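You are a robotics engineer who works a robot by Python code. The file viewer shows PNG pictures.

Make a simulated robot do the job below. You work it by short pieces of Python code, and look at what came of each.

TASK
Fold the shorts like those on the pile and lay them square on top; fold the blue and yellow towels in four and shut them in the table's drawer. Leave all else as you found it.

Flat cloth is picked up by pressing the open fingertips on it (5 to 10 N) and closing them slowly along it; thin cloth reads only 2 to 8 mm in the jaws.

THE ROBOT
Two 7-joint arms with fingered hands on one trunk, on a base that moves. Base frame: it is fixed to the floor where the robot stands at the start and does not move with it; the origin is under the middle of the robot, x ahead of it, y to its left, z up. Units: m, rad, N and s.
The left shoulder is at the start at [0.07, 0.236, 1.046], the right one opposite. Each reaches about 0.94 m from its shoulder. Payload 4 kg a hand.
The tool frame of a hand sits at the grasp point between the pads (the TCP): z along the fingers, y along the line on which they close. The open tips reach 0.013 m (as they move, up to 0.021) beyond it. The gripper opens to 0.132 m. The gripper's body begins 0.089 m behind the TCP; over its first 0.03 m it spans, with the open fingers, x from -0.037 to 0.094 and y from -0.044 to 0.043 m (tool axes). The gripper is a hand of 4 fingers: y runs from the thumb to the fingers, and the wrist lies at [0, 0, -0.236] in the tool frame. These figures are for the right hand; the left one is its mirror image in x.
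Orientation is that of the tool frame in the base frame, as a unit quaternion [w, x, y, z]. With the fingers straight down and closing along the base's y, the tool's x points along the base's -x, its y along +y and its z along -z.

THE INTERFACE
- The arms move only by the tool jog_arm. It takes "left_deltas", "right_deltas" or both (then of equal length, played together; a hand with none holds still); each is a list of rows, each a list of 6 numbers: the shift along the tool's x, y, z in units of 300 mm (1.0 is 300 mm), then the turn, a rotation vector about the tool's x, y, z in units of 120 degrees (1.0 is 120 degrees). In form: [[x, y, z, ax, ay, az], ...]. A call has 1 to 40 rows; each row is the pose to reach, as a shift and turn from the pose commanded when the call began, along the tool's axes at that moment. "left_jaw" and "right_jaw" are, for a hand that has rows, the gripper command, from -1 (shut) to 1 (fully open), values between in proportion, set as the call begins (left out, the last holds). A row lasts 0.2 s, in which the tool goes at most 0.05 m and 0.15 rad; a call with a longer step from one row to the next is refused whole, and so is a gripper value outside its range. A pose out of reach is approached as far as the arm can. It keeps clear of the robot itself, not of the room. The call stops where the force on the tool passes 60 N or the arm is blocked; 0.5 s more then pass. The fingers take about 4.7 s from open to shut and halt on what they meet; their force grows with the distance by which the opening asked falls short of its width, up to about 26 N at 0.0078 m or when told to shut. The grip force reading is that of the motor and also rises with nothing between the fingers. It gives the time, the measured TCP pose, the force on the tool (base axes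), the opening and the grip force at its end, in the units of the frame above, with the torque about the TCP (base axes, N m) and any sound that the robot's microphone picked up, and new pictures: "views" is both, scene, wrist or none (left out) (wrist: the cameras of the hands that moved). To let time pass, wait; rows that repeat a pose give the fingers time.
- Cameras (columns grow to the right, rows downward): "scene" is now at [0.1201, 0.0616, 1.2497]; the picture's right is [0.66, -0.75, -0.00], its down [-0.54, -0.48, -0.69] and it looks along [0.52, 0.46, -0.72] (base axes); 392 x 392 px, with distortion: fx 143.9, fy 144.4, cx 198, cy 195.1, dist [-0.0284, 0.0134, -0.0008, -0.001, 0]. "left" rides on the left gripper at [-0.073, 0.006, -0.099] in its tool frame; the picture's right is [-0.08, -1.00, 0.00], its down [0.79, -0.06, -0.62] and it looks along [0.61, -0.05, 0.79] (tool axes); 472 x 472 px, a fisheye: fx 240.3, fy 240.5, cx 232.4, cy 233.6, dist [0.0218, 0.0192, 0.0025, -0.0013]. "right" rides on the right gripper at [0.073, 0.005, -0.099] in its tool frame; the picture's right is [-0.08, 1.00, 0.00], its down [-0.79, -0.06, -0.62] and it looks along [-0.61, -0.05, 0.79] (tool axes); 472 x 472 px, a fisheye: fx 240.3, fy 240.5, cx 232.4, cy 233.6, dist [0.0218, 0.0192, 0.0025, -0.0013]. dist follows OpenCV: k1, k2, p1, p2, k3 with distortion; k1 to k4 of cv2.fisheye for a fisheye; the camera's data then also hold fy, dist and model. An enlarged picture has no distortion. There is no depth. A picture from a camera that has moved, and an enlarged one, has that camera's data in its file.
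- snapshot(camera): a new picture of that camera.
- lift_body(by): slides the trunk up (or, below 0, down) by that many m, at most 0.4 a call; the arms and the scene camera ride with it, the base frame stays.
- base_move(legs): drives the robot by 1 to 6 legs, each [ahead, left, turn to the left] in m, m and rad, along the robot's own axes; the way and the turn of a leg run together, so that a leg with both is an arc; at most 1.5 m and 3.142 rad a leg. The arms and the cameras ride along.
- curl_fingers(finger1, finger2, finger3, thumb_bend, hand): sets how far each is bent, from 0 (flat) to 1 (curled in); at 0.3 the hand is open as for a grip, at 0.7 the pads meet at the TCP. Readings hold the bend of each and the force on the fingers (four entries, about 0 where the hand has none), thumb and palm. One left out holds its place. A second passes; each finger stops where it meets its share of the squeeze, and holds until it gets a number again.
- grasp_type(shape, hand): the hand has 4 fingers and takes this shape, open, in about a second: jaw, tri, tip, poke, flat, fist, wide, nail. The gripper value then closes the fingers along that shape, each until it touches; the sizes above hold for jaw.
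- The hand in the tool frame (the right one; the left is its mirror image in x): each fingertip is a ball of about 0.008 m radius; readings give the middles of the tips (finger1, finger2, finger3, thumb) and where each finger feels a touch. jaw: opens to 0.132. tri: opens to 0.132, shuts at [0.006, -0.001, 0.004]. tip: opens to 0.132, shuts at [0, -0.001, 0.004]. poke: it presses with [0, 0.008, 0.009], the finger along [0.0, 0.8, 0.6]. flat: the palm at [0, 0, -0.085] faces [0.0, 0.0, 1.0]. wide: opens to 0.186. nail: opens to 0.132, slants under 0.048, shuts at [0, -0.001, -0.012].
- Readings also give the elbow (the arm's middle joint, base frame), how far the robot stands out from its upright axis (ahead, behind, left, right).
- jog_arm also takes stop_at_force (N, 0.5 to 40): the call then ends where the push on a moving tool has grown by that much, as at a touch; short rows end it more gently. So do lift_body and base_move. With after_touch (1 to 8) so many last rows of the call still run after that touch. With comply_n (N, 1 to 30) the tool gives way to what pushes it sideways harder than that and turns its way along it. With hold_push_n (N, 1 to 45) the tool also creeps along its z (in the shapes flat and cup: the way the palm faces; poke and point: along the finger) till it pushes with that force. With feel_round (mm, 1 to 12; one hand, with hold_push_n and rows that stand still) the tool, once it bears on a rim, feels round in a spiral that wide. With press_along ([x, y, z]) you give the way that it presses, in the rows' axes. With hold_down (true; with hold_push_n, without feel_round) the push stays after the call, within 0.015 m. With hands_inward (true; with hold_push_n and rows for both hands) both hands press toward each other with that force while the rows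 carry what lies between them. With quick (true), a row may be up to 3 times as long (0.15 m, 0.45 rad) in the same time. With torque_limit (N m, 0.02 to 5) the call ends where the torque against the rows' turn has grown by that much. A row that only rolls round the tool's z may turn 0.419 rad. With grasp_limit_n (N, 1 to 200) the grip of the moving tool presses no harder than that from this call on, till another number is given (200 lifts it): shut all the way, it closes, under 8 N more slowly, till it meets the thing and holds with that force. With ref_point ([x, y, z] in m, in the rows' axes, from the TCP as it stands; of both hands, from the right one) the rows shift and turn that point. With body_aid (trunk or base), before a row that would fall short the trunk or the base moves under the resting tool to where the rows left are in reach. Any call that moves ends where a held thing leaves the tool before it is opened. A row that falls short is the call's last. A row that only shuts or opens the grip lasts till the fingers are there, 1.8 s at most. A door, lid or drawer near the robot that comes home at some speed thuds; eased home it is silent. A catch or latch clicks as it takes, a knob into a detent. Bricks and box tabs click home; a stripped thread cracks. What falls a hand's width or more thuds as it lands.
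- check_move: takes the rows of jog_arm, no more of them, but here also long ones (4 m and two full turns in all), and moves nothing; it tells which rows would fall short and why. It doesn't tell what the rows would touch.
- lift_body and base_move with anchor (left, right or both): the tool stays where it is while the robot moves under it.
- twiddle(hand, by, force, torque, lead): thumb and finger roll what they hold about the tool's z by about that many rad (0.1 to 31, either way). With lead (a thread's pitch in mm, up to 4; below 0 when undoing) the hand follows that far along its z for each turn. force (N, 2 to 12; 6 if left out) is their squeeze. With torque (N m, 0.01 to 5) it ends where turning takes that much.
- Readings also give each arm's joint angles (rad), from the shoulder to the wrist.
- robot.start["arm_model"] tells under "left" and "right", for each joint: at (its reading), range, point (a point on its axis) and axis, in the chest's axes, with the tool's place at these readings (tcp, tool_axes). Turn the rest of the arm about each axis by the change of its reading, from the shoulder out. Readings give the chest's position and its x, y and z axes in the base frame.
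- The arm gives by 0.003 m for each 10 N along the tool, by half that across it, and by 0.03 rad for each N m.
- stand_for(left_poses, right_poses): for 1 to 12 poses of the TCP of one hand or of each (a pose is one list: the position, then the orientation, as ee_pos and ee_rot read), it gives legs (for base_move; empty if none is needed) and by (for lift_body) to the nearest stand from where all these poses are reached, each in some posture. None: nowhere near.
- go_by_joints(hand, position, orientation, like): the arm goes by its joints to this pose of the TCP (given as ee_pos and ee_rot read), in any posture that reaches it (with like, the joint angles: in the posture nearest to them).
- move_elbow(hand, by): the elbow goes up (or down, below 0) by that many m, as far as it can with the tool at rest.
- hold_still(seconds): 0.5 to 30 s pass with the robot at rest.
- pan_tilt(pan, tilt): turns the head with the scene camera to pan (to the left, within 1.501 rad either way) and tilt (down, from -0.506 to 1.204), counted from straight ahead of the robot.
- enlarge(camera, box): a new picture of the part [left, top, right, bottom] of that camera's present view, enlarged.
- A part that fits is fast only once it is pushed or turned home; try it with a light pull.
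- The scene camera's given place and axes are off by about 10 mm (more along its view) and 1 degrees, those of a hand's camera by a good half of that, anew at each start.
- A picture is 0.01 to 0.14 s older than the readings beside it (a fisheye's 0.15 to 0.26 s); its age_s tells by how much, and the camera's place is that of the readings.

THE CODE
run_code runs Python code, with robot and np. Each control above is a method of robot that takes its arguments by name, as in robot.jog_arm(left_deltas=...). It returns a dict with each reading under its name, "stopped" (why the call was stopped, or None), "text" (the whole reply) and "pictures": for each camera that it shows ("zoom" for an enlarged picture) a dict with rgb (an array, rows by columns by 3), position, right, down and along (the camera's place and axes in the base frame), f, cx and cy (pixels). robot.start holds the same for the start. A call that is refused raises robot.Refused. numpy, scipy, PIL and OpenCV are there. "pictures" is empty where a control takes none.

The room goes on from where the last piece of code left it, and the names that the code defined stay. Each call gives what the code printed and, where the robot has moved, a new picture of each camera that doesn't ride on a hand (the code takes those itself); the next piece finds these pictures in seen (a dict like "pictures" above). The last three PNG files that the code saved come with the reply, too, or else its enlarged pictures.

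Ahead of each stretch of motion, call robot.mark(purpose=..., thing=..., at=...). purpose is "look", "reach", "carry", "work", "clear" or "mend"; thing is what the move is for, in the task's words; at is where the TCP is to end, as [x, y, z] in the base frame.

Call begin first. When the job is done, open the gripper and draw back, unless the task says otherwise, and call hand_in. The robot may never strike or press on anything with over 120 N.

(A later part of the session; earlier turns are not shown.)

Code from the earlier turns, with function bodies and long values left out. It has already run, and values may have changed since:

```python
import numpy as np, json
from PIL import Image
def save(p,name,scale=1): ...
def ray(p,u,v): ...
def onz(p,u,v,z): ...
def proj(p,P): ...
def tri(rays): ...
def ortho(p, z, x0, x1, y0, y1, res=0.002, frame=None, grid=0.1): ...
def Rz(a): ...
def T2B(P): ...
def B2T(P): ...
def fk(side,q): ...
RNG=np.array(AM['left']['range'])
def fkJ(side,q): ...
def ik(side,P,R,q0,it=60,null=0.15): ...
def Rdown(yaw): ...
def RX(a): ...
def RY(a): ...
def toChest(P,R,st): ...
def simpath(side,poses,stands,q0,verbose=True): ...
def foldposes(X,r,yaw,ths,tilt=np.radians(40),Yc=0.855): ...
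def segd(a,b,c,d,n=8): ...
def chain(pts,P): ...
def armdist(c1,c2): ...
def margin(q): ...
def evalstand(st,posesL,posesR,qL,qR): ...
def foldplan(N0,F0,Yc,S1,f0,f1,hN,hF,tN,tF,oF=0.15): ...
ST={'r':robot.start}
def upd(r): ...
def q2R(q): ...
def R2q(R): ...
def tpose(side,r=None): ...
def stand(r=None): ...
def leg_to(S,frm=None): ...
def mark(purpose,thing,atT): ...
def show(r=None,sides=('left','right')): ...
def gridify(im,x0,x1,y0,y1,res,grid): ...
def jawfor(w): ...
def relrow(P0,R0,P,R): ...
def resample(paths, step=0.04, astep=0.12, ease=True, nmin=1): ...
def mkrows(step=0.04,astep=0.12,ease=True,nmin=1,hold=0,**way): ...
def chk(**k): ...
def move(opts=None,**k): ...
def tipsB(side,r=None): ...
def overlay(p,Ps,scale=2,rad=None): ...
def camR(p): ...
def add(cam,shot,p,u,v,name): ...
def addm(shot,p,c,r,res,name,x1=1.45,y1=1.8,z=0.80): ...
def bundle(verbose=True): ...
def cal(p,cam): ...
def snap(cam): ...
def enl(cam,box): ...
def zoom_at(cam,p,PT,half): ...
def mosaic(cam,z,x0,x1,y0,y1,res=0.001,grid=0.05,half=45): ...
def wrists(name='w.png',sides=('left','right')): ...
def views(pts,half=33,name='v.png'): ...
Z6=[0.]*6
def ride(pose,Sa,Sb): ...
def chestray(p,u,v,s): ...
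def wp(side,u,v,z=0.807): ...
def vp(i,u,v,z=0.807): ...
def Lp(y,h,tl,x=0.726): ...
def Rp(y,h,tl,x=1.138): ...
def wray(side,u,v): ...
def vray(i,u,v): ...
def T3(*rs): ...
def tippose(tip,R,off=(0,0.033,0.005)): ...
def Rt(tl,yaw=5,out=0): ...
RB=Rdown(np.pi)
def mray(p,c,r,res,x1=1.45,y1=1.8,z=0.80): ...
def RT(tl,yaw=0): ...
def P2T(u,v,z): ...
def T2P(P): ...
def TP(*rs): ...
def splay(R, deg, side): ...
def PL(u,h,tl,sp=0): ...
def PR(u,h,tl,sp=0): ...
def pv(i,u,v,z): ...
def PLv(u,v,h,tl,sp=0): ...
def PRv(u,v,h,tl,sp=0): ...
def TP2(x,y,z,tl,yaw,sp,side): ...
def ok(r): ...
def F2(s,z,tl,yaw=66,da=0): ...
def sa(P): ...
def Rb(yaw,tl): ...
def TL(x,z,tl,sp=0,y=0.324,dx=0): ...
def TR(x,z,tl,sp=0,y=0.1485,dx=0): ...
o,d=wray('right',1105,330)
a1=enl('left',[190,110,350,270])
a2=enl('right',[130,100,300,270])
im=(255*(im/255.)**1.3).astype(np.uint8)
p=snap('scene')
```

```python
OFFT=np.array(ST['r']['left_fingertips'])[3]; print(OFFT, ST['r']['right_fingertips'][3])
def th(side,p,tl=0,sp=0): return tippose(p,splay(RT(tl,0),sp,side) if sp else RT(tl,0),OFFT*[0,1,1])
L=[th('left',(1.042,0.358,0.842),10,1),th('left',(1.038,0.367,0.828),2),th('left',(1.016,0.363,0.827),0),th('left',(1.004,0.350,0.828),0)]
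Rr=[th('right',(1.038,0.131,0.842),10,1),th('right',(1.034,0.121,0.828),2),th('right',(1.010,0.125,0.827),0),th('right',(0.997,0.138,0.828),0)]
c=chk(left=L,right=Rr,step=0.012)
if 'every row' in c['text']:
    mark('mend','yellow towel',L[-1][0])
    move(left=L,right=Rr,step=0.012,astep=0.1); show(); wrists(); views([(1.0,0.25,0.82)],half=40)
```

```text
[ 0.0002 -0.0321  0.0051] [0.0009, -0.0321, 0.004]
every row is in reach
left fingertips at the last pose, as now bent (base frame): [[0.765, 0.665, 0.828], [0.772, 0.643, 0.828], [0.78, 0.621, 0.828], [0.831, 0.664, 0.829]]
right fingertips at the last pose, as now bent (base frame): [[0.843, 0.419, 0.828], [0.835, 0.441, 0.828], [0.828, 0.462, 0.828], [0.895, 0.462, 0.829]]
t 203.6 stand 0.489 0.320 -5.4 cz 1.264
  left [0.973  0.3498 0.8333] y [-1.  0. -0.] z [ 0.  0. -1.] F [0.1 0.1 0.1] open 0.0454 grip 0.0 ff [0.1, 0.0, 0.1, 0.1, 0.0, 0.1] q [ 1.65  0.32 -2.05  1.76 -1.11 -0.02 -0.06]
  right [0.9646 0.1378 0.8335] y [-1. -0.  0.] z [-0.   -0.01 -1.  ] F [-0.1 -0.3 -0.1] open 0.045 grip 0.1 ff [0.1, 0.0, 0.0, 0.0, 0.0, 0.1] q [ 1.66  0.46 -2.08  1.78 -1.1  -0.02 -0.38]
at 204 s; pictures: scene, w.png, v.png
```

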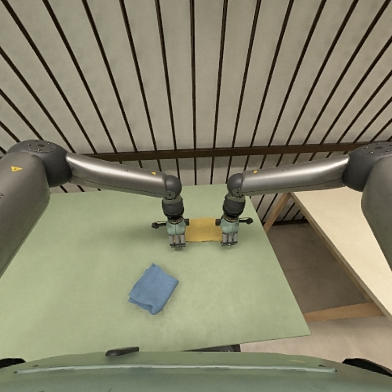

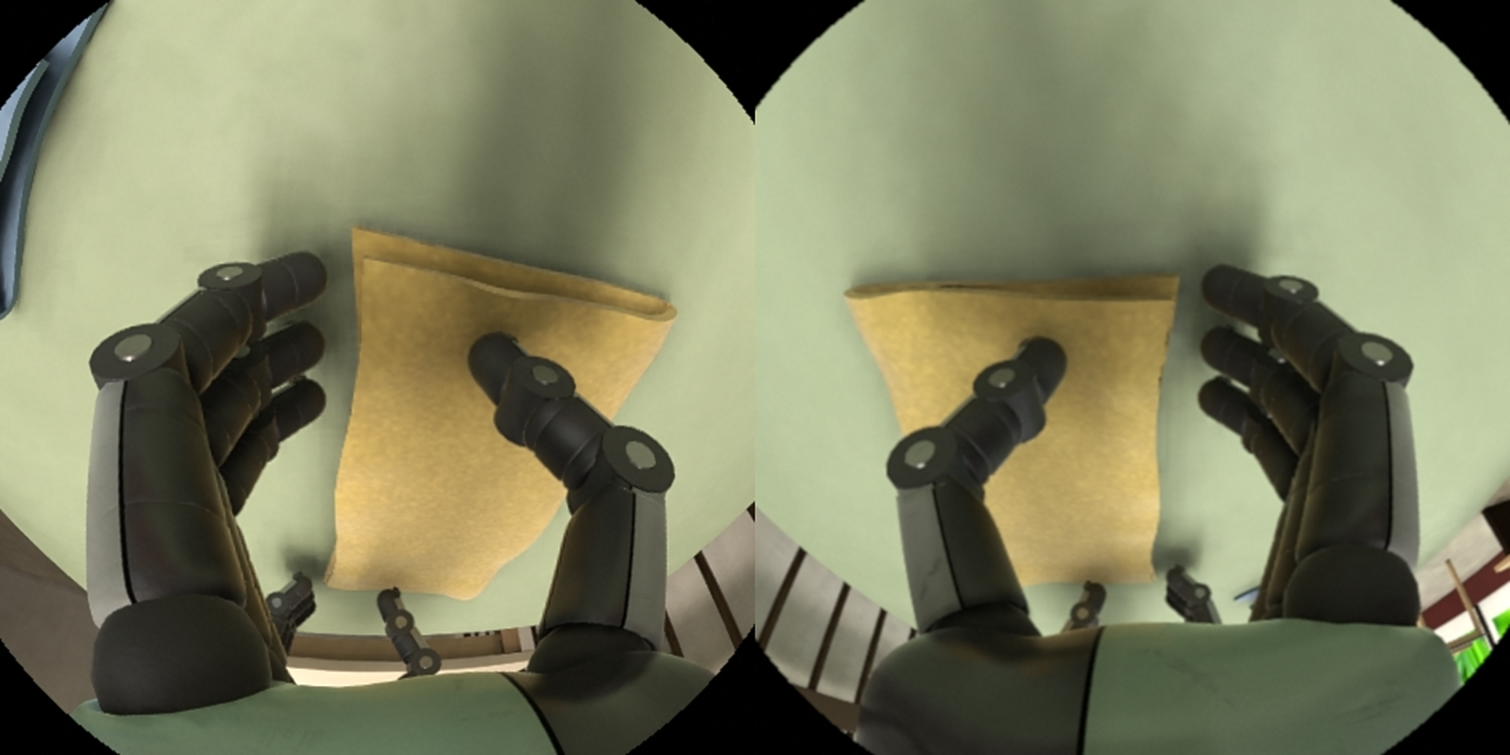

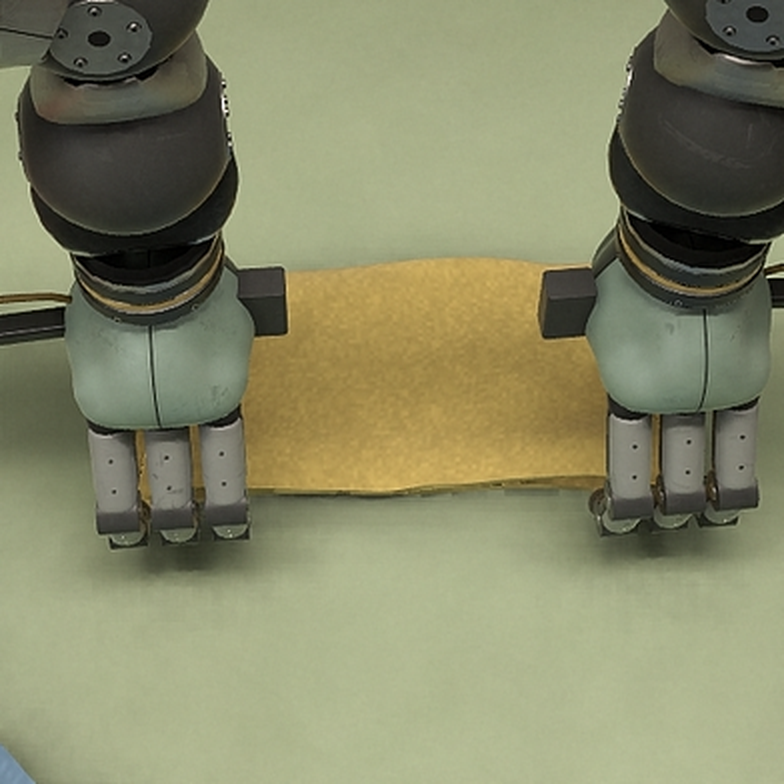

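```python
print('L lower near',wp('left',352,228,0.806),'L top near',wp('left',364,258,0.812),'L fold',wp('left',676,312,0.812))
print('R lower near',wp('right',1179,277,0.806),'R top near',wp('right',1176,300,0.812),'R fold',wp('right',846,294,0.812))
print('tri R near', T3(wray('right',1176,298),wray('left',326,583)))
print('tri L near', T3(wray('left',364,258),wray('right',1156,579)))
print('tri R fold', T3(wray('right',846,294),wray('left',470,599)))
print('scene near edge',vp(0,260,490,0.81),vp(0,400,490,0.81),vp(0,590,485,0.81),'far',vp(0,300,272,0.815),vp(0,450,259,0.82),vp(0,560,266,0.815))
```

```text
L lower near [0.955 0.382 0.806] L top near [0.96  0.374 0.812] L fold [1.087 0.37  0.812]
R lower near [0.947 0.12  0.806] R top near [0.949 0.127 0.812] R fold [1.082 0.108 0.812]
tri R near (array([0.9471, 0.1248, 0.8146]), [0.002, 0.002])
tri L near (array([0.9607, 0.3743, 0.8127]), [0.0011, 0.0011])
tri R fold (array([1.0671, 0.1032, 0.8225]), [0.0037, 0.0037])
scene near edge [0.961 0.32  0.81 ] [0.955 0.252 0.81 ] [0.95  0.159 0.81 ] far [1.084 0.294 0.815] [1.082 0.212 0.82 ] [1.076 0.151 0.815]
at 204 s; pictures: none, as the robot has not moved
```

```python
print(RNG.round(2))
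yawY=-1.6  # long axis heading offset
def RF(tl): return RX(np.radians(-tl))@Rdown(np.radians(-90+yawY))
print(RF(35)[:,2].round(2),RF(35)[:,1].round(2))
S=stand()
pr=[((0.985,0.145,0.87),Rdown(np.radians(-150))),((1.012,0.153,0.865),RF(0)),((1.015,0.153,0.83),RF(0)),((1.016,0.19,0.87),RF(12)),((1.018,0.25,0.885),RF(25)),((1.02,0.31,0.85),RF(35)),((1.02,0.33,0.84),RF(35)),((1.02,0.39,0.86),RF(10))]
o=simpath('right',pr,[S]*len(pr),np.array(ST['r']['right_joint angles']))
def RK(p): return RY(-np.radians(p))@Rdown(np.pi/2)
pl=[((0.97,0.37,0.88),RB),((0.92,0.5,0.95),RY(-0.2)@Rdown(np.radians(135))),((0.88,0.64,0.97),RK(30))]
o2=simpath('left',pl,[S]*3,np.array(ST['r']['left_joint angles']))
```

```text
[[-1.15  2.97]
 [-0.4   2.57]
 [-2.57  2.57]
 [ 0.03  2.51]
 [-1.47  1.47]
 [-2.01  2.01]
 [-3.    3.  ]]
[ 0.   -0.57 -0.82] [-0.03 -0.82  0.57]
r [ 0.51 -0.13 -0.39] [ 1.69  0.45 -1.99  1.73 -1.19  0.05 -0.93] err 0.000 0.00 elbow [ 0.39 -0.36  0.02]
r [ 0.54 -0.12 -0.4 ] [ 1.68  0.38 -2.02  1.6  -1.17  0.09 -2.  ] err 0.000 0.00 elbow [ 0.4  -0.34  0.02]
r [ 0.54 -0.12 -0.43] [ 1.59  0.37 -2.    1.53 -1.16  0.04 -2.05] err 0.000 0.00 elbow [ 0.4  -0.34 -0.01]
r [ 0.54 -0.08 -0.39] [ 1.75  0.08 -2.14  1.47 -1.24  0.17 -1.85] err 0.000 0.00 elbow [ 0.41 -0.24  0.04]
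r [ 0.53 -0.02 -0.38] [ 1.75 -0.32 -2.27  1.15 -1.39  0.36 -1.84] err 0.000 0.00 elbow [ 0.39 -0.11  0.04]
r [ 0.53  0.04 -0.41] [ 1.5  -0.38 -2.55  0.61 -1.45  0.53 -2.  ] err 0.147 0.29 elbow [ 0.38 -0.09 -0.05]
r [ 0.53  0.06 -0.42] [ 1.65 -0.38 -2.55  0.65 -1.14  1.01 -1.74] err 0.069 0.68 elbow [ 0.39 -0.09 -0.  ]
r [ 0.52  0.12 -0.4 ] [ 1.6  -0.38 -2.11  0.82 -1.34  0.33 -1.92] err 0.046 0.08 elbow [ 0.38 -0.08 -0.01]
l [ 0.47  0.1  -0.38] [ 1.72  0.41 -2.    1.85 -1.18  0.04 -0.06] err 0.000 0.00 elbow [0.4  0.35 0.04]
l [ 0.41  0.22 -0.31] [ 1.94  0.86 -2.03  2.39 -1.28 -0.16 -0.78] err 0.000 0.00 elbow [0.3  0.48 0.07]
l [ 0.36  0.36 -0.29] [ 0.95  1.77 -1.1   2.49 -1.12 -0.52 -2.18] err 0.092 0.21 elbow [0.04 0.58 0.03]
at 204 s; pictures: none, as the robot has not moved
```

```python
def RF(tl): return Rz(np.radians(yawY))@RX(np.radians(tl))@Rdown(np.pi/2)
print(RF(35)[:,2].round(2),RF(35)[:,1].round(2))
pr=[((0.975,0.17,0.87),Rdown(np.radians(160))),((1.0,0.27,0.875),Rdown(np.radians(110))),((1.02,0.337,0.865),RF(0)),((1.02,0.337,0.82),RF(0)),((1.018,0.30,0.87),RF(12)),((1.017,0.24,0.885),RF(25)),((1.015,0.18,0.85),RF(35)),((1.014,0.16,0.84),RF(35)),((1.012,0.10,0.86),RF(10))]
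o=simpath('right',pr,[S]*len(pr),np.array(ST['r']['right_joint angles']))
pl=[((0.975,0.40,0.88),Rdown(np.radians(165))),((0.99,0.52,0.93),RY(-0.1)@Rdown(np.radians(130))),((0.99,0.62,0.95),RK(20))]
o2=simpath('left',pl,[S]*3,np.array(ST['r']['left_joint angles']))
c=chk(right=pr[:4],left=pl+[pl[-1]])
```

```text
[ 0.02  0.57 -0.82] [0.02 0.82 0.57]
r [ 0.5  -0.1  -0.39] [ 1.69  0.4  -1.99  1.75 -1.18  0.04  0.02] err 0.000 0.00 elbow [ 0.4  -0.35  0.02]
r [ 0.51 -0.   -0.39] [ 1.69  0.11 -1.99  1.52 -1.18  0.14  0.97] err 0.000 0.00 elbow [ 0.42 -0.25  0.03]
r [ 0.53  0.07 -0.4 ] [ 1.63 -0.09 -1.97  1.25 -1.21  0.18  1.3 ] err 0.000 0.00 elbow [ 0.41 -0.18  0.01]
r [ 0.53  0.07 -0.44] [ 1.5  -0.1  -1.93  1.16 -1.22  0.08  1.22] err 0.000 0.00 elbow [ 0.41 -0.17 -0.04]
r [ 0.53  0.03 -0.39] [ 1.56  0.21 -1.84  1.48 -1.11  0.09  1.21] err 0.000 0.00 elbow [ 0.41 -0.28 -0.01]
r [ 0.53 -0.03 -0.38] [ 1.46  0.54 -1.69  1.62 -1.03  0.13  1.02] err 0.000 0.00 elbow [ 0.38 -0.39 -0.04]
r [ 0.54 -0.09 -0.41] [ 1.25  0.73 -1.55  1.57 -0.96  0.22  0.74] err 0.000 0.00 elbow [ 0.33 -0.45 -0.09]
r [ 0.54 -0.11 -0.42] [ 1.23  0.76 -1.55  1.54 -0.97  0.24  0.69] err 0.000 0.00 elbow [ 0.33 -0.45 -0.09]
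r [ 0.54 -0.17 -0.4 ] [ 1.56  0.66 -1.85  1.62 -1.15  0.08  0.9 ] err 0.000 0.00 elbow [ 0.36 -0.42 -0.01]
l [ 0.48  0.13 -0.38] [ 1.72  0.49 -2.    1.87 -1.19  0.02 -0.38] err 0.000 0.00 elbow [0.39 0.37 0.03]
l [ 0.48  0.25 -0.33] [ 1.84  0.86 -1.99  2.05 -1.27 -0.04 -1.19] err 0.000 0.00 elbow [0.31 0.48 0.05]
l [ 0.47  0.35 -0.31] [ 1.69  1.29 -1.76  2.24 -1.31 -0.32 -2.13] err 0.000 0.00 elbow [0.19 0.56 0.01]
every row is in reach
left fingertips at the last pose, as now bent (base frame): [[0.738, 0.95, 0.953], [0.718, 0.943, 0.945], [0.698, 0.935, 0.937], [0.738, 0.884, 0.946]]
right fingertips at the last pose, as now bent (base frame): [[0.82, 0.68, 0.815], [0.842, 0.687, 0.815], [0.864, 0.694, 0.815], [0.861, 0.627, 0.816]]
at 204 s; pictures: scene
```

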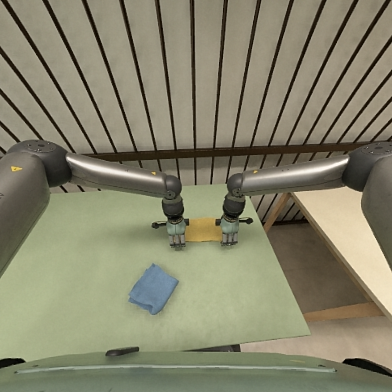

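```python
KN=np.array([0.606,0.2535,0.704])
def RKn(p,s=1,yaw=0): return Rz(np.radians(yaw))@RY(-np.radians(p))@Rdown(s*np.pi/2)
qL=np.array(ST['r']['left_joint angles'])
res=[]
for s in (1,-1):
  for p in (45,55,70):
    for yaw in (0,-20):
      for bx in (0.02,0.10,0.18):
        for by in (0.13,0.25):
          for cz in (1.05,1.15,1.26):
            q0=qL.copy(); q0[6]=-1.7 if s==1 else 1.4
            ps=[(KN+[d,0,0],RKn(p,s,yaw)) for d in (-0.04,0,-0.12,-0.25)]
            o=simpath('left',ps,[(bx,by,0,cz)]*4,q0,False)
            err=max(x[1]+0.2*x[2] for x in o); mg=min(margin(x[0]) for x in o)
            if err<0.003: res.append((round(mg,2),s,p,yaw,bx,by,cz,o[1][0].round(2),o[3][0].round(2)))
res.sort(key=lambda x:-x[0])
for x in res[:40]: print(x)
print(len(res))
```

```text
(np.float64(0.63), -1, 55, -20, 0.02, 0.25, 1.26, array([ 0.38,  0.39, -1.23,  1.48,  0.34, -0.62, -0.85]), array([-0.24,  0.44, -1.2 ,  1.87,  0.84, -0.43, -1.46]))
(np.float64(0.63), -1, 70, -20, 0.02, 0.13, 1.26, array([ 0.24,  0.59, -1.15,  1.44,  0.5 , -0.16, -0.85]), array([-0.33,  0.7 , -1.13,  1.79,  0.83,  0.03, -1.17]))
(np.float64(0.57), -1, 45, -20, 0.02, 0.25, 1.26, array([ 0.5 ,  0.41, -1.24,  1.51,  0.05, -0.81, -0.6 ]), array([-0.16,  0.44, -1.24,  1.94,  0.86, -0.72, -1.48]))
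(np.float64(0.54), -1, 55, -20, 0.1, 0.25, 1.26, array([ 0.24,  0.45, -1.28,  1.66,  0.56, -0.65, -1.01]), array([-0.42,  0.44, -1.24,  1.89,  0.93, -0.27, -1.55]))
(np.float64(0.53), -1, 55, -20, 0.02, 0.13, 1.26, array([ 0.35,  0.66, -1.16,  1.59,  0.22, -0.49, -0.72]), array([-0.23,  0.79, -1.2 ,  1.98,  0.78, -0.38, -1.19]))
(np.float64(0.51), -1, 45, -20, 0.1, 0.25, 1.26, array([ 0.33,  0.47, -1.27,  1.71,  0.31, -0.88, -0.83]), array([-0.39,  0.42, -1.23,  1.98,  0.96, -0.54, -1.64]))
(np.float64(0.51), -1, 55, -20, 0.1, 0.13, 1.26, array([ 0.18,  0.74, -1.17,  1.77,  0.4 , -0.52, -0.85]), array([-0.4 ,  0.79, -1.25,  2.01,  0.91, -0.24, -1.3 ]))
(np.float64(0.49), -1, 55, 0, 0.02, 0.13, 1.26, array([ 0.35,  0.51, -1.26,  1.54,  0.63, -0.78, -0.77]), array([-0.45,  0.44, -0.97,  1.93,  0.97, -0.36, -1.42]))
(np.float64(0.48), -1, 45, 0, 0.02, 0.13, 1.26, array([ 0.48,  0.57, -1.28,  1.61,  0.24, -0.97, -0.45]), array([-0.4 ,  0.47, -0.98,  2.02,  0.99, -0.63, -1.47]))
(np.float64(0.44), -1, 45, -20, 0.02, 0.13, 1.26, array([ 0.45,  0.68, -1.15,  1.62, -0.06, -0.66, -0.53]), array([-0.14,  0.83, -1.23,  2.08,  0.69, -0.65, -1.15]))
(np.float64(0.41), -1, 45, -20, 0.18, 0.13, 1.26, array([ 0.09,  0.81, -1.2 ,  1.97,  0.4 , -0.74, -0.88]), array([-0.51,  0.8 , -1.32,  2.1 ,  1.01, -0.33, -1.41]))
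(np.float64(0.4), -1, 45, -20, 0.1, 0.13, 1.26, array([ 0.28,  0.76, -1.16,  1.83,  0.13, -0.73, -0.67]), array([-0.33,  0.82, -1.27,  2.12,  0.88, -0.51, -1.32]))
(np.float64(0.33), -1, 45, 0, 0.02, 0.25, 1.26, array([ 0.73,  0.32, -1.6 ,  1.44,  0.13, -1.12, -0.09]), array([ 0.82,  0.22, -2.05,  1.87, -0.72, -1.68,  1.18]))
(np.float64(0.33), -1, 55, 0, 0.02, 0.25, 1.26, array([ 0.67,  0.26, -1.73,  1.36,  0.68, -1.04, -0.45]), array([-0.43,  0.1 , -1.02,  1.74,  1.04, -0.27, -1.61]))
(np.float64(0.32), -1, 45, 0, 0.1, 0.13, 1.26, array([ 0.4 ,  0.64, -1.42,  1.79,  0.6 , -1.02, -0.65]), array([-0.58,  0.48, -1.02,  2.06,  1.06, -0.45, -1.51]))
(np.float64(0.32), -1, 70, -20, 0.02, 0.13, 1.15, array([ 0.3 ,  0.77, -1.15,  1.82,  0.47, -0.43, -0.85]), array([-0.35,  0.86, -1.17,  2.19,  0.92, -0.14, -1.35]))
(np.float64(0.31), 1, 45, 0, 0.02, 0.25, 1.26, array([ 1.15,  0.17, -2.07,  1.42, -0.49, -1.04, -2.2 ]), array([ 0.76,  0.22, -1.97,  1.84, -0.94, -1.7 , -1.82]))
(np.float64(0.29), -1, 55, -20, 0.02, 0.25, 1.15, array([ 0.51,  0.52, -1.25,  1.81,  0.25, -0.9 , -0.75]), array([-0.35,  0.41, -1.14,  2.22,  0.96, -0.58, -1.83]))
(np.float64(0.24), 1, 45, -20, 0.02, 0.25, 1.15, array([ 1.43,  0.39, -2.11,  1.79, -0.4 , -0.86, -2.47]), array([ 0.91,  0.42, -1.87,  2.27, -1.03, -1.61, -2.09]))
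(np.float64(0.23), -1, 45, -20, 0.02, 0.25, 1.15, array([ 0.73,  0.53, -1.28,  1.8 , -0.34, -1.01, -0.17]), array([ 0.96,  0.41, -1.93,  2.28, -0.92, -1.6 ,  1.  ]))
(np.float64(0.17), -1, 55, 0, 0.02, 0.13, 1.15, array([ 0.81,  0.7 , -1.69,  1.88,  0.55, -1.14, -0.42]), array([-0.58,  0.4 , -0.92,  2.3 ,  1.06, -0.45, -1.79]))
(np.float64(0.16), 1, 55, 0, 0.02, 0.25, 1.26, array([ 1.18,  0.09, -2.28,  1.4 , -0.29, -1.18, -2.16]), array([ 0.77,  0.13, -2.12,  1.75, -0.93, -1.85, -1.68]))
(np.float64(0.16), -1, 55, -20, 0.02, 0.13, 1.15, array([ 0.46,  0.82, -1.15,  1.91,  0.07, -0.73, -0.57]), array([-0.28,  0.89, -1.18,  2.36,  0.89, -0.56, -1.41]))
(np.float64(0.15), -1, 45, -20, 0.1, 0.25, 1.15, array([ 0.69,  0.61, -1.45,  2.01, -0.08, -1.16, -0.27]), array([ 0.72,  0.39, -1.93,  2.33, -0.96, -1.86,  0.97]))
(np.float64(0.14), 1, 45, -20, 0.1, 0.25, 1.15, array([ 1.42,  0.39, -2.17,  2.  , -0.45, -1.07, -2.35]), array([ 0.69,  0.4 , -1.9 ,  2.33, -1.  , -1.87, -2.16]))
(np.float64(0.13), 1, 45, 0, 0.02, 0.13, 1.15, array([ 1.32,  0.61, -1.96,  1.88, -0.62, -1.06, -2.25]), array([ 0.72,  0.71, -1.72,  2.38, -0.99, -1.77, -2.04]))
(np.float64(0.13), -1, 45, 0, 0.02, 0.13, 1.15, array([ 0.8 ,  0.71, -1.38,  1.9 , -0.38, -1.17,  0.2 ]), array([ 0.75,  0.71, -1.76,  2.38, -0.96, -1.77,  1.09]))
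(np.float64(0.13), -1, 45, 0, 0.1, 0.25, 1.26, array([ 0.94,  0.32, -1.95,  1.65, -0.1 , -1.29,  0.46]), array([ 0.63,  0.2 , -2.04,  1.9 , -0.83, -1.88,  1.28]))
(np.float64(0.12), 1, 45, 0, 0.1, 0.25, 1.26, array([ 1.12,  0.18, -2.1 ,  1.61, -0.62, -1.23, -2.01]), array([ 0.61,  0.21, -2.01,  1.89, -0.89, -1.89, -1.83]))
(np.float64(0.12), -1, 45, 0, 0.02, 0.25, 1.15, array([ 0.91,  0.37, -1.45,  1.71, -0.65, -1.3 ,  0.52]), array([ 0.63,  0.39, -1.68,  2.19, -0.67, -1.88,  0.74]))
(np.float64(0.12), -1, 55, -20, 0.1, 0.13, 1.15, array([ 0.27,  0.89, -1.17,  2.1 ,  0.34, -0.77, -0.78]), array([-0.49,  0.89, -1.25,  2.39,  1.03, -0.34, -1.57]))
(np.float64(0.1), 1, 45, 0, 0.02, 0.25, 1.15, array([ 1.2 ,  0.28, -1.76,  1.66, -0.97, -1.14, -2.02]), array([ 0.53,  0.38, -1.56,  2.18, -0.85, -1.9 , -2.34]))
(np.float64(0.09), -1, 45, -20, 0.02, 0.13, 1.15, array([ 0.63,  0.81, -1.15,  1.91, -0.37, -0.83, -0.21]), array([-0.19,  0.88, -1.17,  2.42,  0.86, -0.86, -1.42]))
(np.float64(0.06), 1, 45, 0, 0.02, 0.13, 1.26, array([ 1.23,  0.45, -2.22,  1.61, -0.18, -0.99, -2.41]), array([ 0.98,  0.36, -2.27,  2.01, -1.08, -1.65, -1.41]))
(np.float64(0.06), 1, 45, 0, 0.1, 0.13, 1.26, array([ 1.27,  0.42, -2.4 ,  1.81, -0.13, -1.17, -2.29]), array([ 0.75,  0.42, -2.2 ,  2.06, -1.06, -1.89, -1.51]))
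(np.float64(0.04), 1, 45, -20, 0.02, 0.25, 1.26, array([ 1.27,  0.26, -2.3 ,  1.51, -0.08, -0.8 , -2.59]), array([ 1.2 , -0.08, -2.53,  1.95, -0.84, -1.44, -1.5 ]))
(np.float64(0.03), -1, 45, -20, 0.1, 0.13, 1.15, array([ 0.44,  0.91, -1.14,  2.13, -0.16, -0.94, -0.37]), array([-0.5 ,  0.84, -1.18,  2.48,  1.04, -0.62, -1.69]))
(np.float64(0.02), 1, 55, 0, 0.02, 0.13, 1.15, array([ 1.5 ,  0.45, -2.37,  1.9 , -0.26, -1.2 , -2.2 ]), array([ 0.83,  0.6 , -1.98,  2.31, -1.02, -1.98, -1.8 ]))
38
at 204 s; pictures: none, as the robot has not moved
```

```python
pr=[((0.968,0.150,0.866),Rdown(np.radians(172))),((0.99,0.235,0.878),Rdown(np.radians(130))),((1.015,0.32,0.868),Rdown(np.radians(94))),((1.021,0.336,0.85),RF(0))]
pl=[((0.972,0.375,0.872),Rdown(np.radians(183))),((0.96,0.49,0.92),RY(-0.1)@Rdown(np.radians(195))),((0.945,0.585,0.95),RY(-0.22)@Rdown(np.radians(207))),((0.94,0.605,0.955),RY(-0.26)@Rdown(np.radians(210)))]
c=chk(right=pr,left=pl)
if 'every row' in c['text']:
    mark('reach','yellow towel',pr[-1][0])
    move(right=pr,left=pl); show(); wrists(); views([(1.0,0.25,0.82)],half=40)
```

```text
every row is in reach
left fingertips at the last pose, as now bent (base frame): [[0.65, 0.876, 0.94], [0.666, 0.86, 0.943], [0.684, 0.846, 0.946], [0.705, 0.907, 0.958]]
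right fingertips at the last pose, as now bent (base frame): [[0.821, 0.679, 0.845], [0.843, 0.686, 0.845], [0.865, 0.693, 0.845], [0.862, 0.626, 0.846]]
t 207.9 stand 0.489 0.320 -5.4 cz 1.264
  left [0.9388 0.6052 0.9548] y [-0.83 -0.5  -0.22] z [ 0.26 -0.   -0.97] F [ 0.3 -0.3  0.3] open 0.0454 grip 0.2 ff [0.1, 0.0, 0.0, 0.0, 0.0, 0.0] q [ 2.01  1.26 -2.09  2.39 -1.31 -0.22  0.14]
  right [1.022  0.3362 0.85  ] y [0.03 1.   0.  ] z [ 0.  0. -1.] F [0.3 0.2 0. ] open 0.045 grip 0.0 ff [0.0, 0.1, 0.0, 0.0, 0.1, 0.0] q [ 1.57 -0.08 -1.92  1.23 -1.23  0.11  1.26]
at 208 s; pictures: scene, w.png, v.png
```

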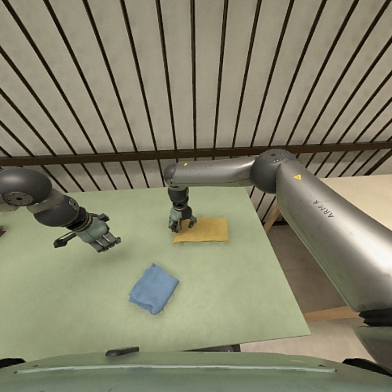

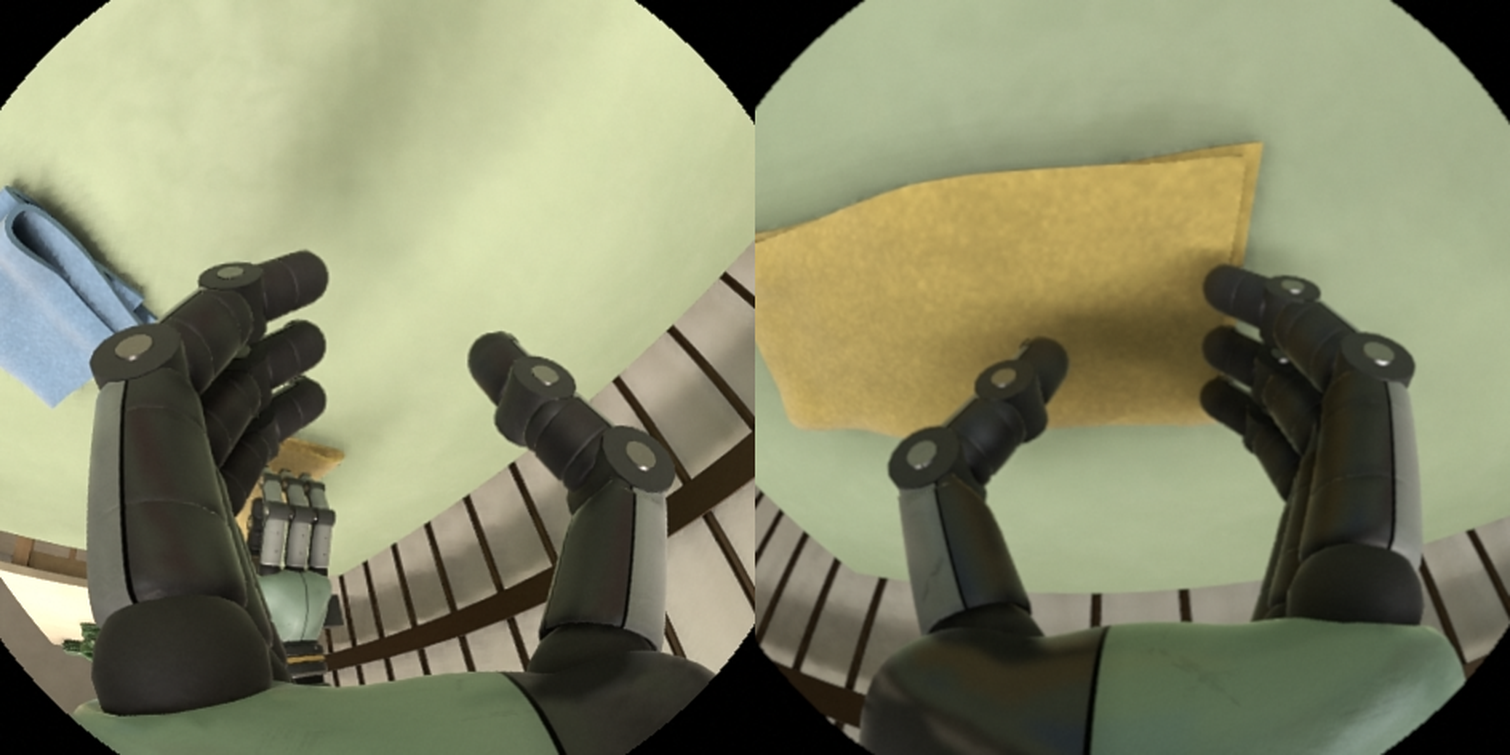

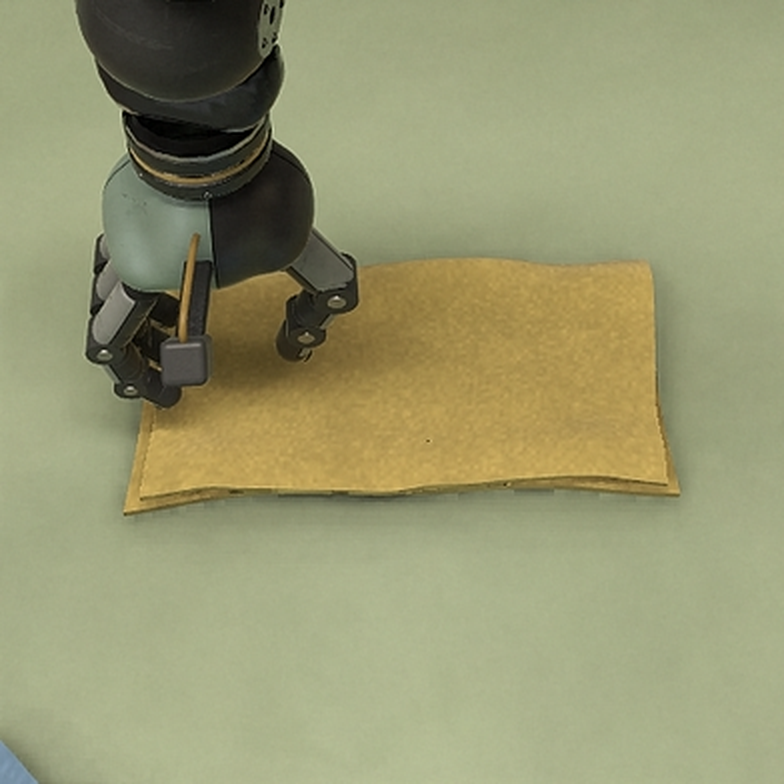

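```python
print('lower corner',wp('right',1263,142,0.806),'top corner',wp('right',1244,154,0.812),'top edge',wp('right',1232,260,0.812),'lower edge',wp('right',1244,260,0.806),'edge2',wp('right',1228,320,0.812),'fold',wp('right',1190,423,0.815),wp('right',1080,425,0.815))
for n,(u,v,z) in dict(Ll=(123,515,.806),Lt=(141,499,.812),Rl=(680,494,.806),Rt=(666,484,.812),Rf=(651,264,.815),Rm=(656,390,.812)).items(): print(n,vp(0,u,v,z))
print(B2T(tipsB('right')).round(3))
```

```text
lower corner [0.959 0.391 0.806] top corner [0.963 0.382 0.812] top edge [1.004 0.377 0.812] lower edge [1.007 0.384 0.806] edge2 [1.032 0.376 0.812] fold [1.09  0.359 0.815] [1.085 0.303 0.815]
Ll [0.956 0.388 0.806]
Lt [0.961 0.379 0.812]
Rl [0.943 0.116 0.806]
Rt [0.946 0.123 0.812]
Rf [1.073 0.102 0.815]
Rm [0.998 0.116 0.812]
[[1.    0.368 0.845]
 [1.023 0.367 0.845]
 [1.046 0.367 0.846]
 [1.02  0.304 0.846]]
at 208 s; pictures: none, as the robot has not moved
```

```python
mark('reach','yellow towel',(1.023,0.338,0.823))
ok(move(right=[((1.023,0.338,0.831),RF(0))],step=0.012))
r=ok(upd(robot.jog_arm(right_deltas=[Z6]*6,hold_push_n=7))); show(sides=('right',))
r=upd(robot.jog_arm(right_deltas=[Z6]*7,right_jaw=-1,hold_push_n=7,grasp_limit_n=16)); show(sides=('right',)); wrists(); views([(1.0,0.25,0.82)],half=40)
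```

```text
t 210.4 stand 0.489 0.320 -5.4 cz 1.264
  right [1.0235 0.3377 0.8239] y [0.03 1.   0.  ] z [ 0.  0. -1.] F [-0.2 -0.2  5.6] open 0.0448 grip 0.1 ff [0.0, 0.1, 0.0, 0.0, 0.0, 0.1] q [ 1.52 -0.1  -1.95  1.18 -1.2   0.09  1.23]
t 214.7 stand 0.489 0.320 -5.4 cz 1.264
  right [1.0236 0.3381 0.823 ] y [0.03 1.   0.  ] z [ 0.  0. -1.] F [1.6 1.1 6.2] open 0.0049 grip 15.7 ff [0.0, 0.1, 0.0, 0.0, 0.0, 0.0] q [ 1.52 -0.1  -1.95  1.18 -1.2   0.09  1.23]
at 215 s; pictures: scene, w.png, v.png
```

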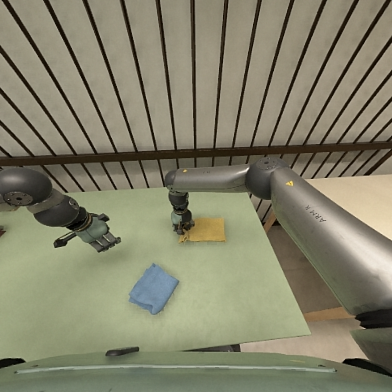

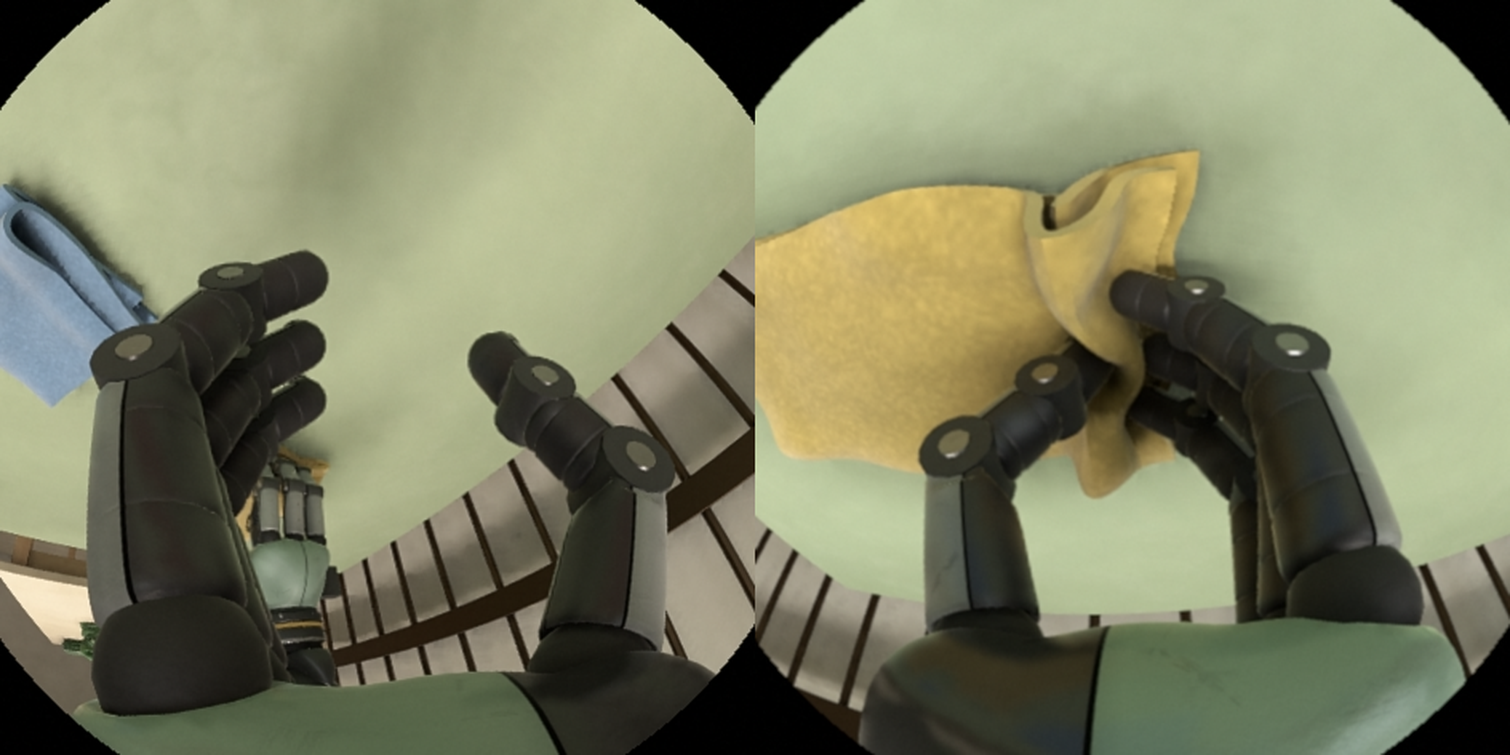

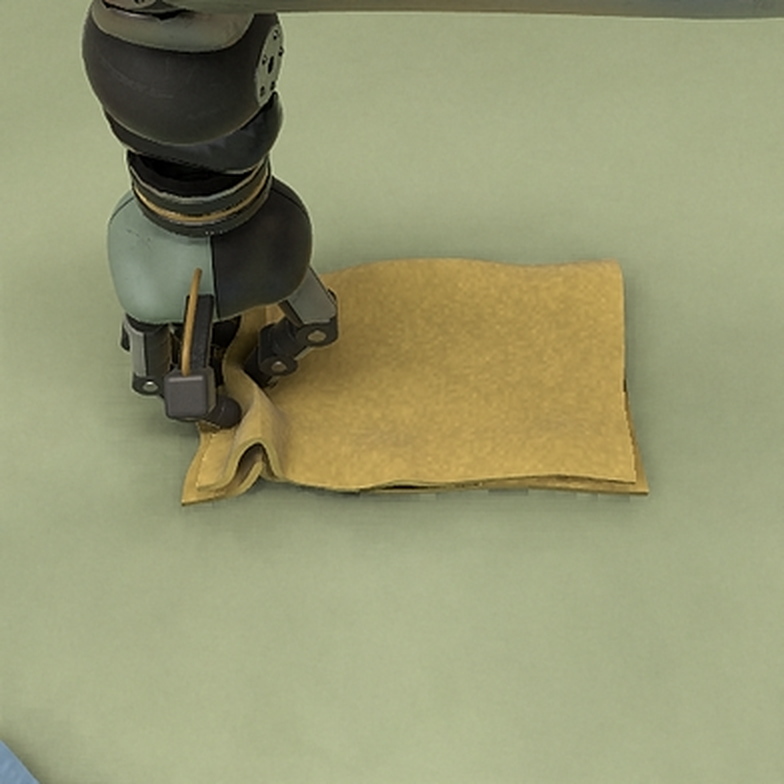

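```python
for n,(u,v,z) in dict(Ll=(182,505,.806),Rl=(648,493,.806),Rt=(635,482,.812),Rf=(621,264,.815),Rm=(625,390,.812)).items(): print(n,vp(0,u,v,z))
pr=[((1.0235,0.333,0.848),RF(2)),((1.022,0.308,0.873),RF(10)),((1.021,0.272,0.884),RF(20)),((1.019,0.235,0.877),RF(30)),((1.017,0.208,0.860),RF(36))]
c=chk(right=pr,step=0.018,astep=0.09)
if 'every row' in c['text']:
    mark('work','yellow towel',pr[-1][0])
    move(right=pr,step=0.018,astep=0.09); show(sides=('right',)); wrists(); views([(1.0,0.25,0.82)],half=40)
```

```text
Ll [0.959 0.36  0.806]
Rl [0.945 0.132 0.806]
Rt [0.948 0.138 0.812]
Rf [1.074 0.118 0.815]
Rm [0.999 0.132 0.812]
every row is in reach
right fingertips at the last pose, as now bent (base frame): [[0.866, 0.53, 0.854], [0.886, 0.543, 0.859], [0.91, 0.545, 0.855], [0.893, 0.523, 0.844]]
t 218.4 stand 0.489 0.320 -5.4 cz 1.264
  right [1.0163 0.2086 0.8571] y [0.02 0.81 0.59] z [ 0.01  0.59 -0.81] F [-0.5  0.9 -1. ] open 0.0034 grip 15.9 ff [0.1, 0.0, 0.0, 0.1, 0.0, 0.0] q [ 1.4   0.69 -1.78  1.61 -0.78  0.27  0.88]
at 218 s; pictures: scene, w.png, v.png
```

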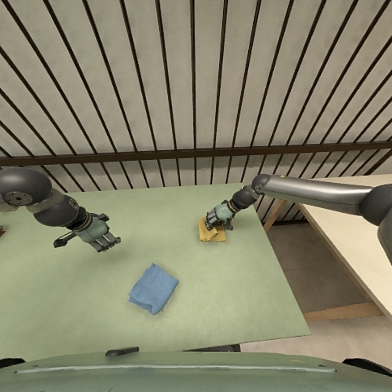

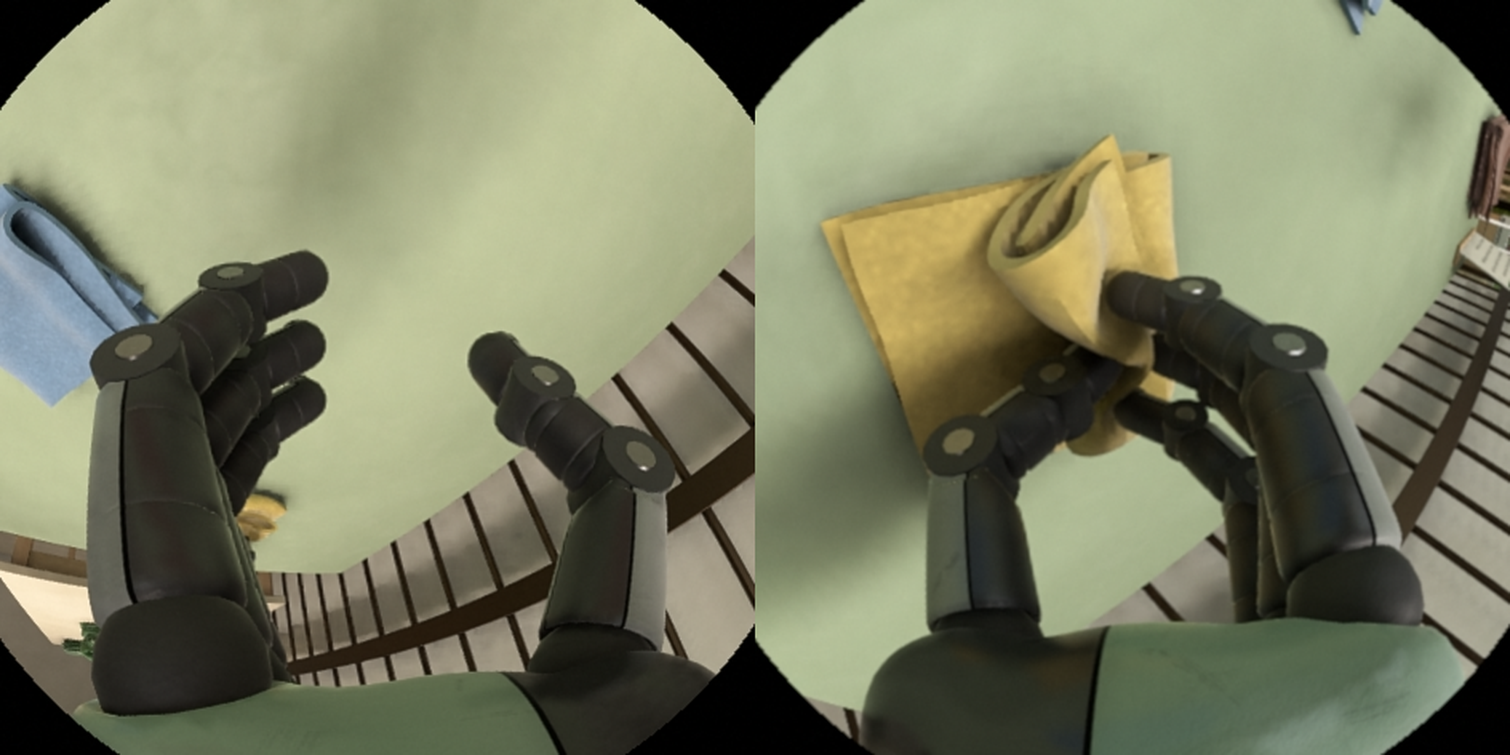

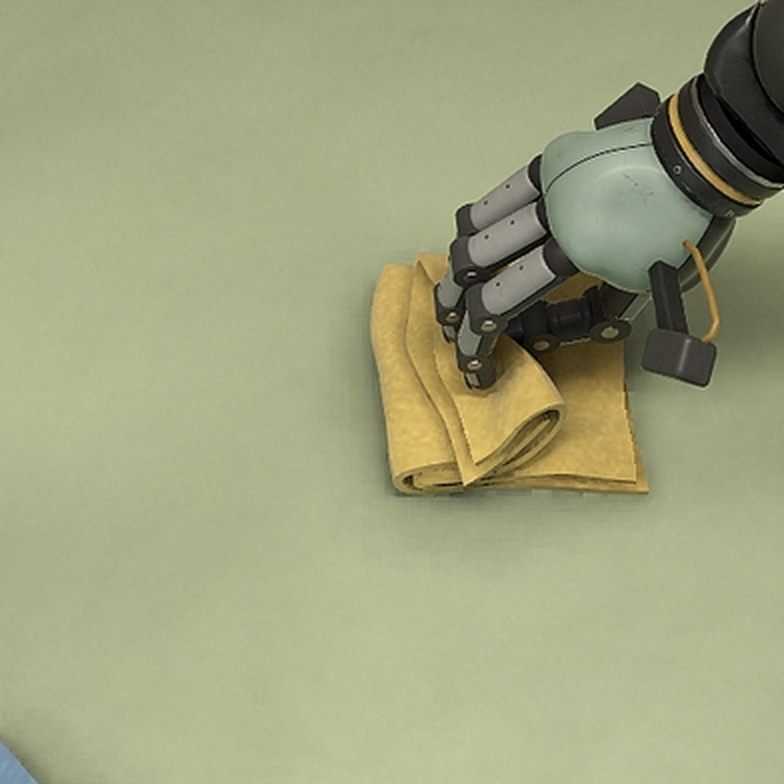

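```python
print('fold near', T3(wray('right',1170,155),vray(0,392,480)))
print('crease near', T3(wray('right',998,264),vray(0,565,404)))
print('tail outer corner', T3(wray('right',1113,135),vray(0,464,485)))
print('tail inner corner', T3(wray('right',1108,160),vray(0,476,463)))
print('lower corner', T3(wray('right',821,224),vray(0,648,493)))
print('fold line',vp(0,392,480,0.815),vp(0,380,400,0.817),vp(0,371,320,0.82),vp(0,384,266,0.82))
z=zoom_at('scene',snap('scene'),(0.96,0.21,0.83),16); Image.fromarray(z['rgb']).resize((900,900),Image.LANCZOS).save('z.png')
```

```text
fold near (array([0.9572, 0.2575, 0.8219]), [0.0024, 0.0024])
crease near (array([0.9684, 0.1736, 0.8572]), [0.0004, 0.0004])
tail outer corner (array([0.9458, 0.2247, 0.8326]), [0.0021, 0.0021])
tail inner corner (array([0.953 , 0.218 , 0.8387]), [0.0017, 0.0017])
lower corner (array([0.9502, 0.1306, 0.7958]), [0.002, 0.002])
fold line [0.958 0.256 0.815] [1.001 0.258 0.817] [1.047 0.259 0.82 ] [1.081 0.249 0.82 ]
at 218 s; pictures: z.png
```

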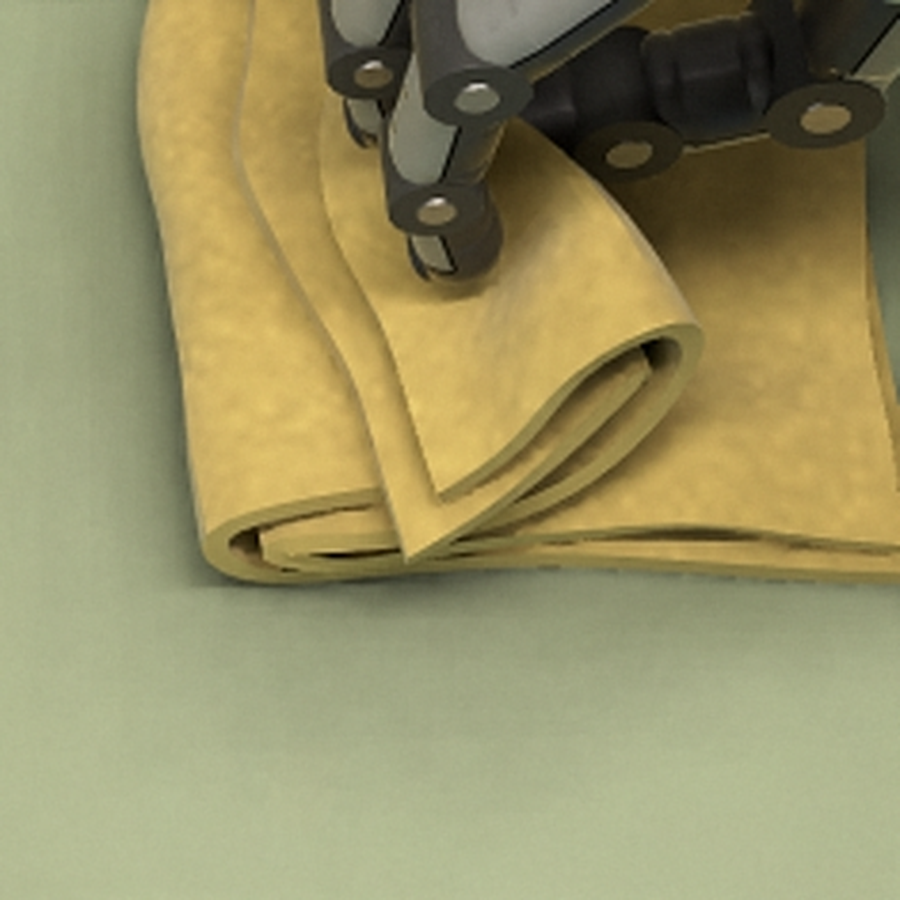

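```python
P0,R0=tpose('right')
poses=[(P0+[0,0.001,-0.002],R0),(P0+[0,0.002,-0.004],R0),(P0+[0,0.002,-0.004],R0)]+[(P0+[0,0.002-0.004*k,-0.004+0.002*k],RF(36-1.5*k)) for k in range(1,7)]
mark('work','yellow towel',poses[-1][0])
r=upd(robot.jog_arm(right_deltas=[relrow(P0,R0,P,R) for P,R in poses],right_jaw=jawfor(0.055))); show(sides=('right',)); wrists(sides=('right',)); views([(1.0,0.2,0.83)],half=28)
print(B2T(tipsB('right')).round(3))
```

```text
t 220.6 stand 0.489 0.320 -5.4 cz 1.264
  right [1.0161 0.1861 0.8654] y [0.03 0.89 0.46] z [ 0.01  0.46 -0.89] F [-0.3  1.  -0.7] open 0.0545 grip 0.1 ff [0.0, 0.0, 0.0, 0.0, 0.0, 0.0] q [ 1.48  0.67 -1.8   1.64 -0.92  0.2   0.92]
[[0.994 0.221 0.876]
 [1.017 0.22  0.877]
 [1.04  0.219 0.876]
 [1.015 0.155 0.845]]
at 221 s; pictures: scene, w.png, v.png
```

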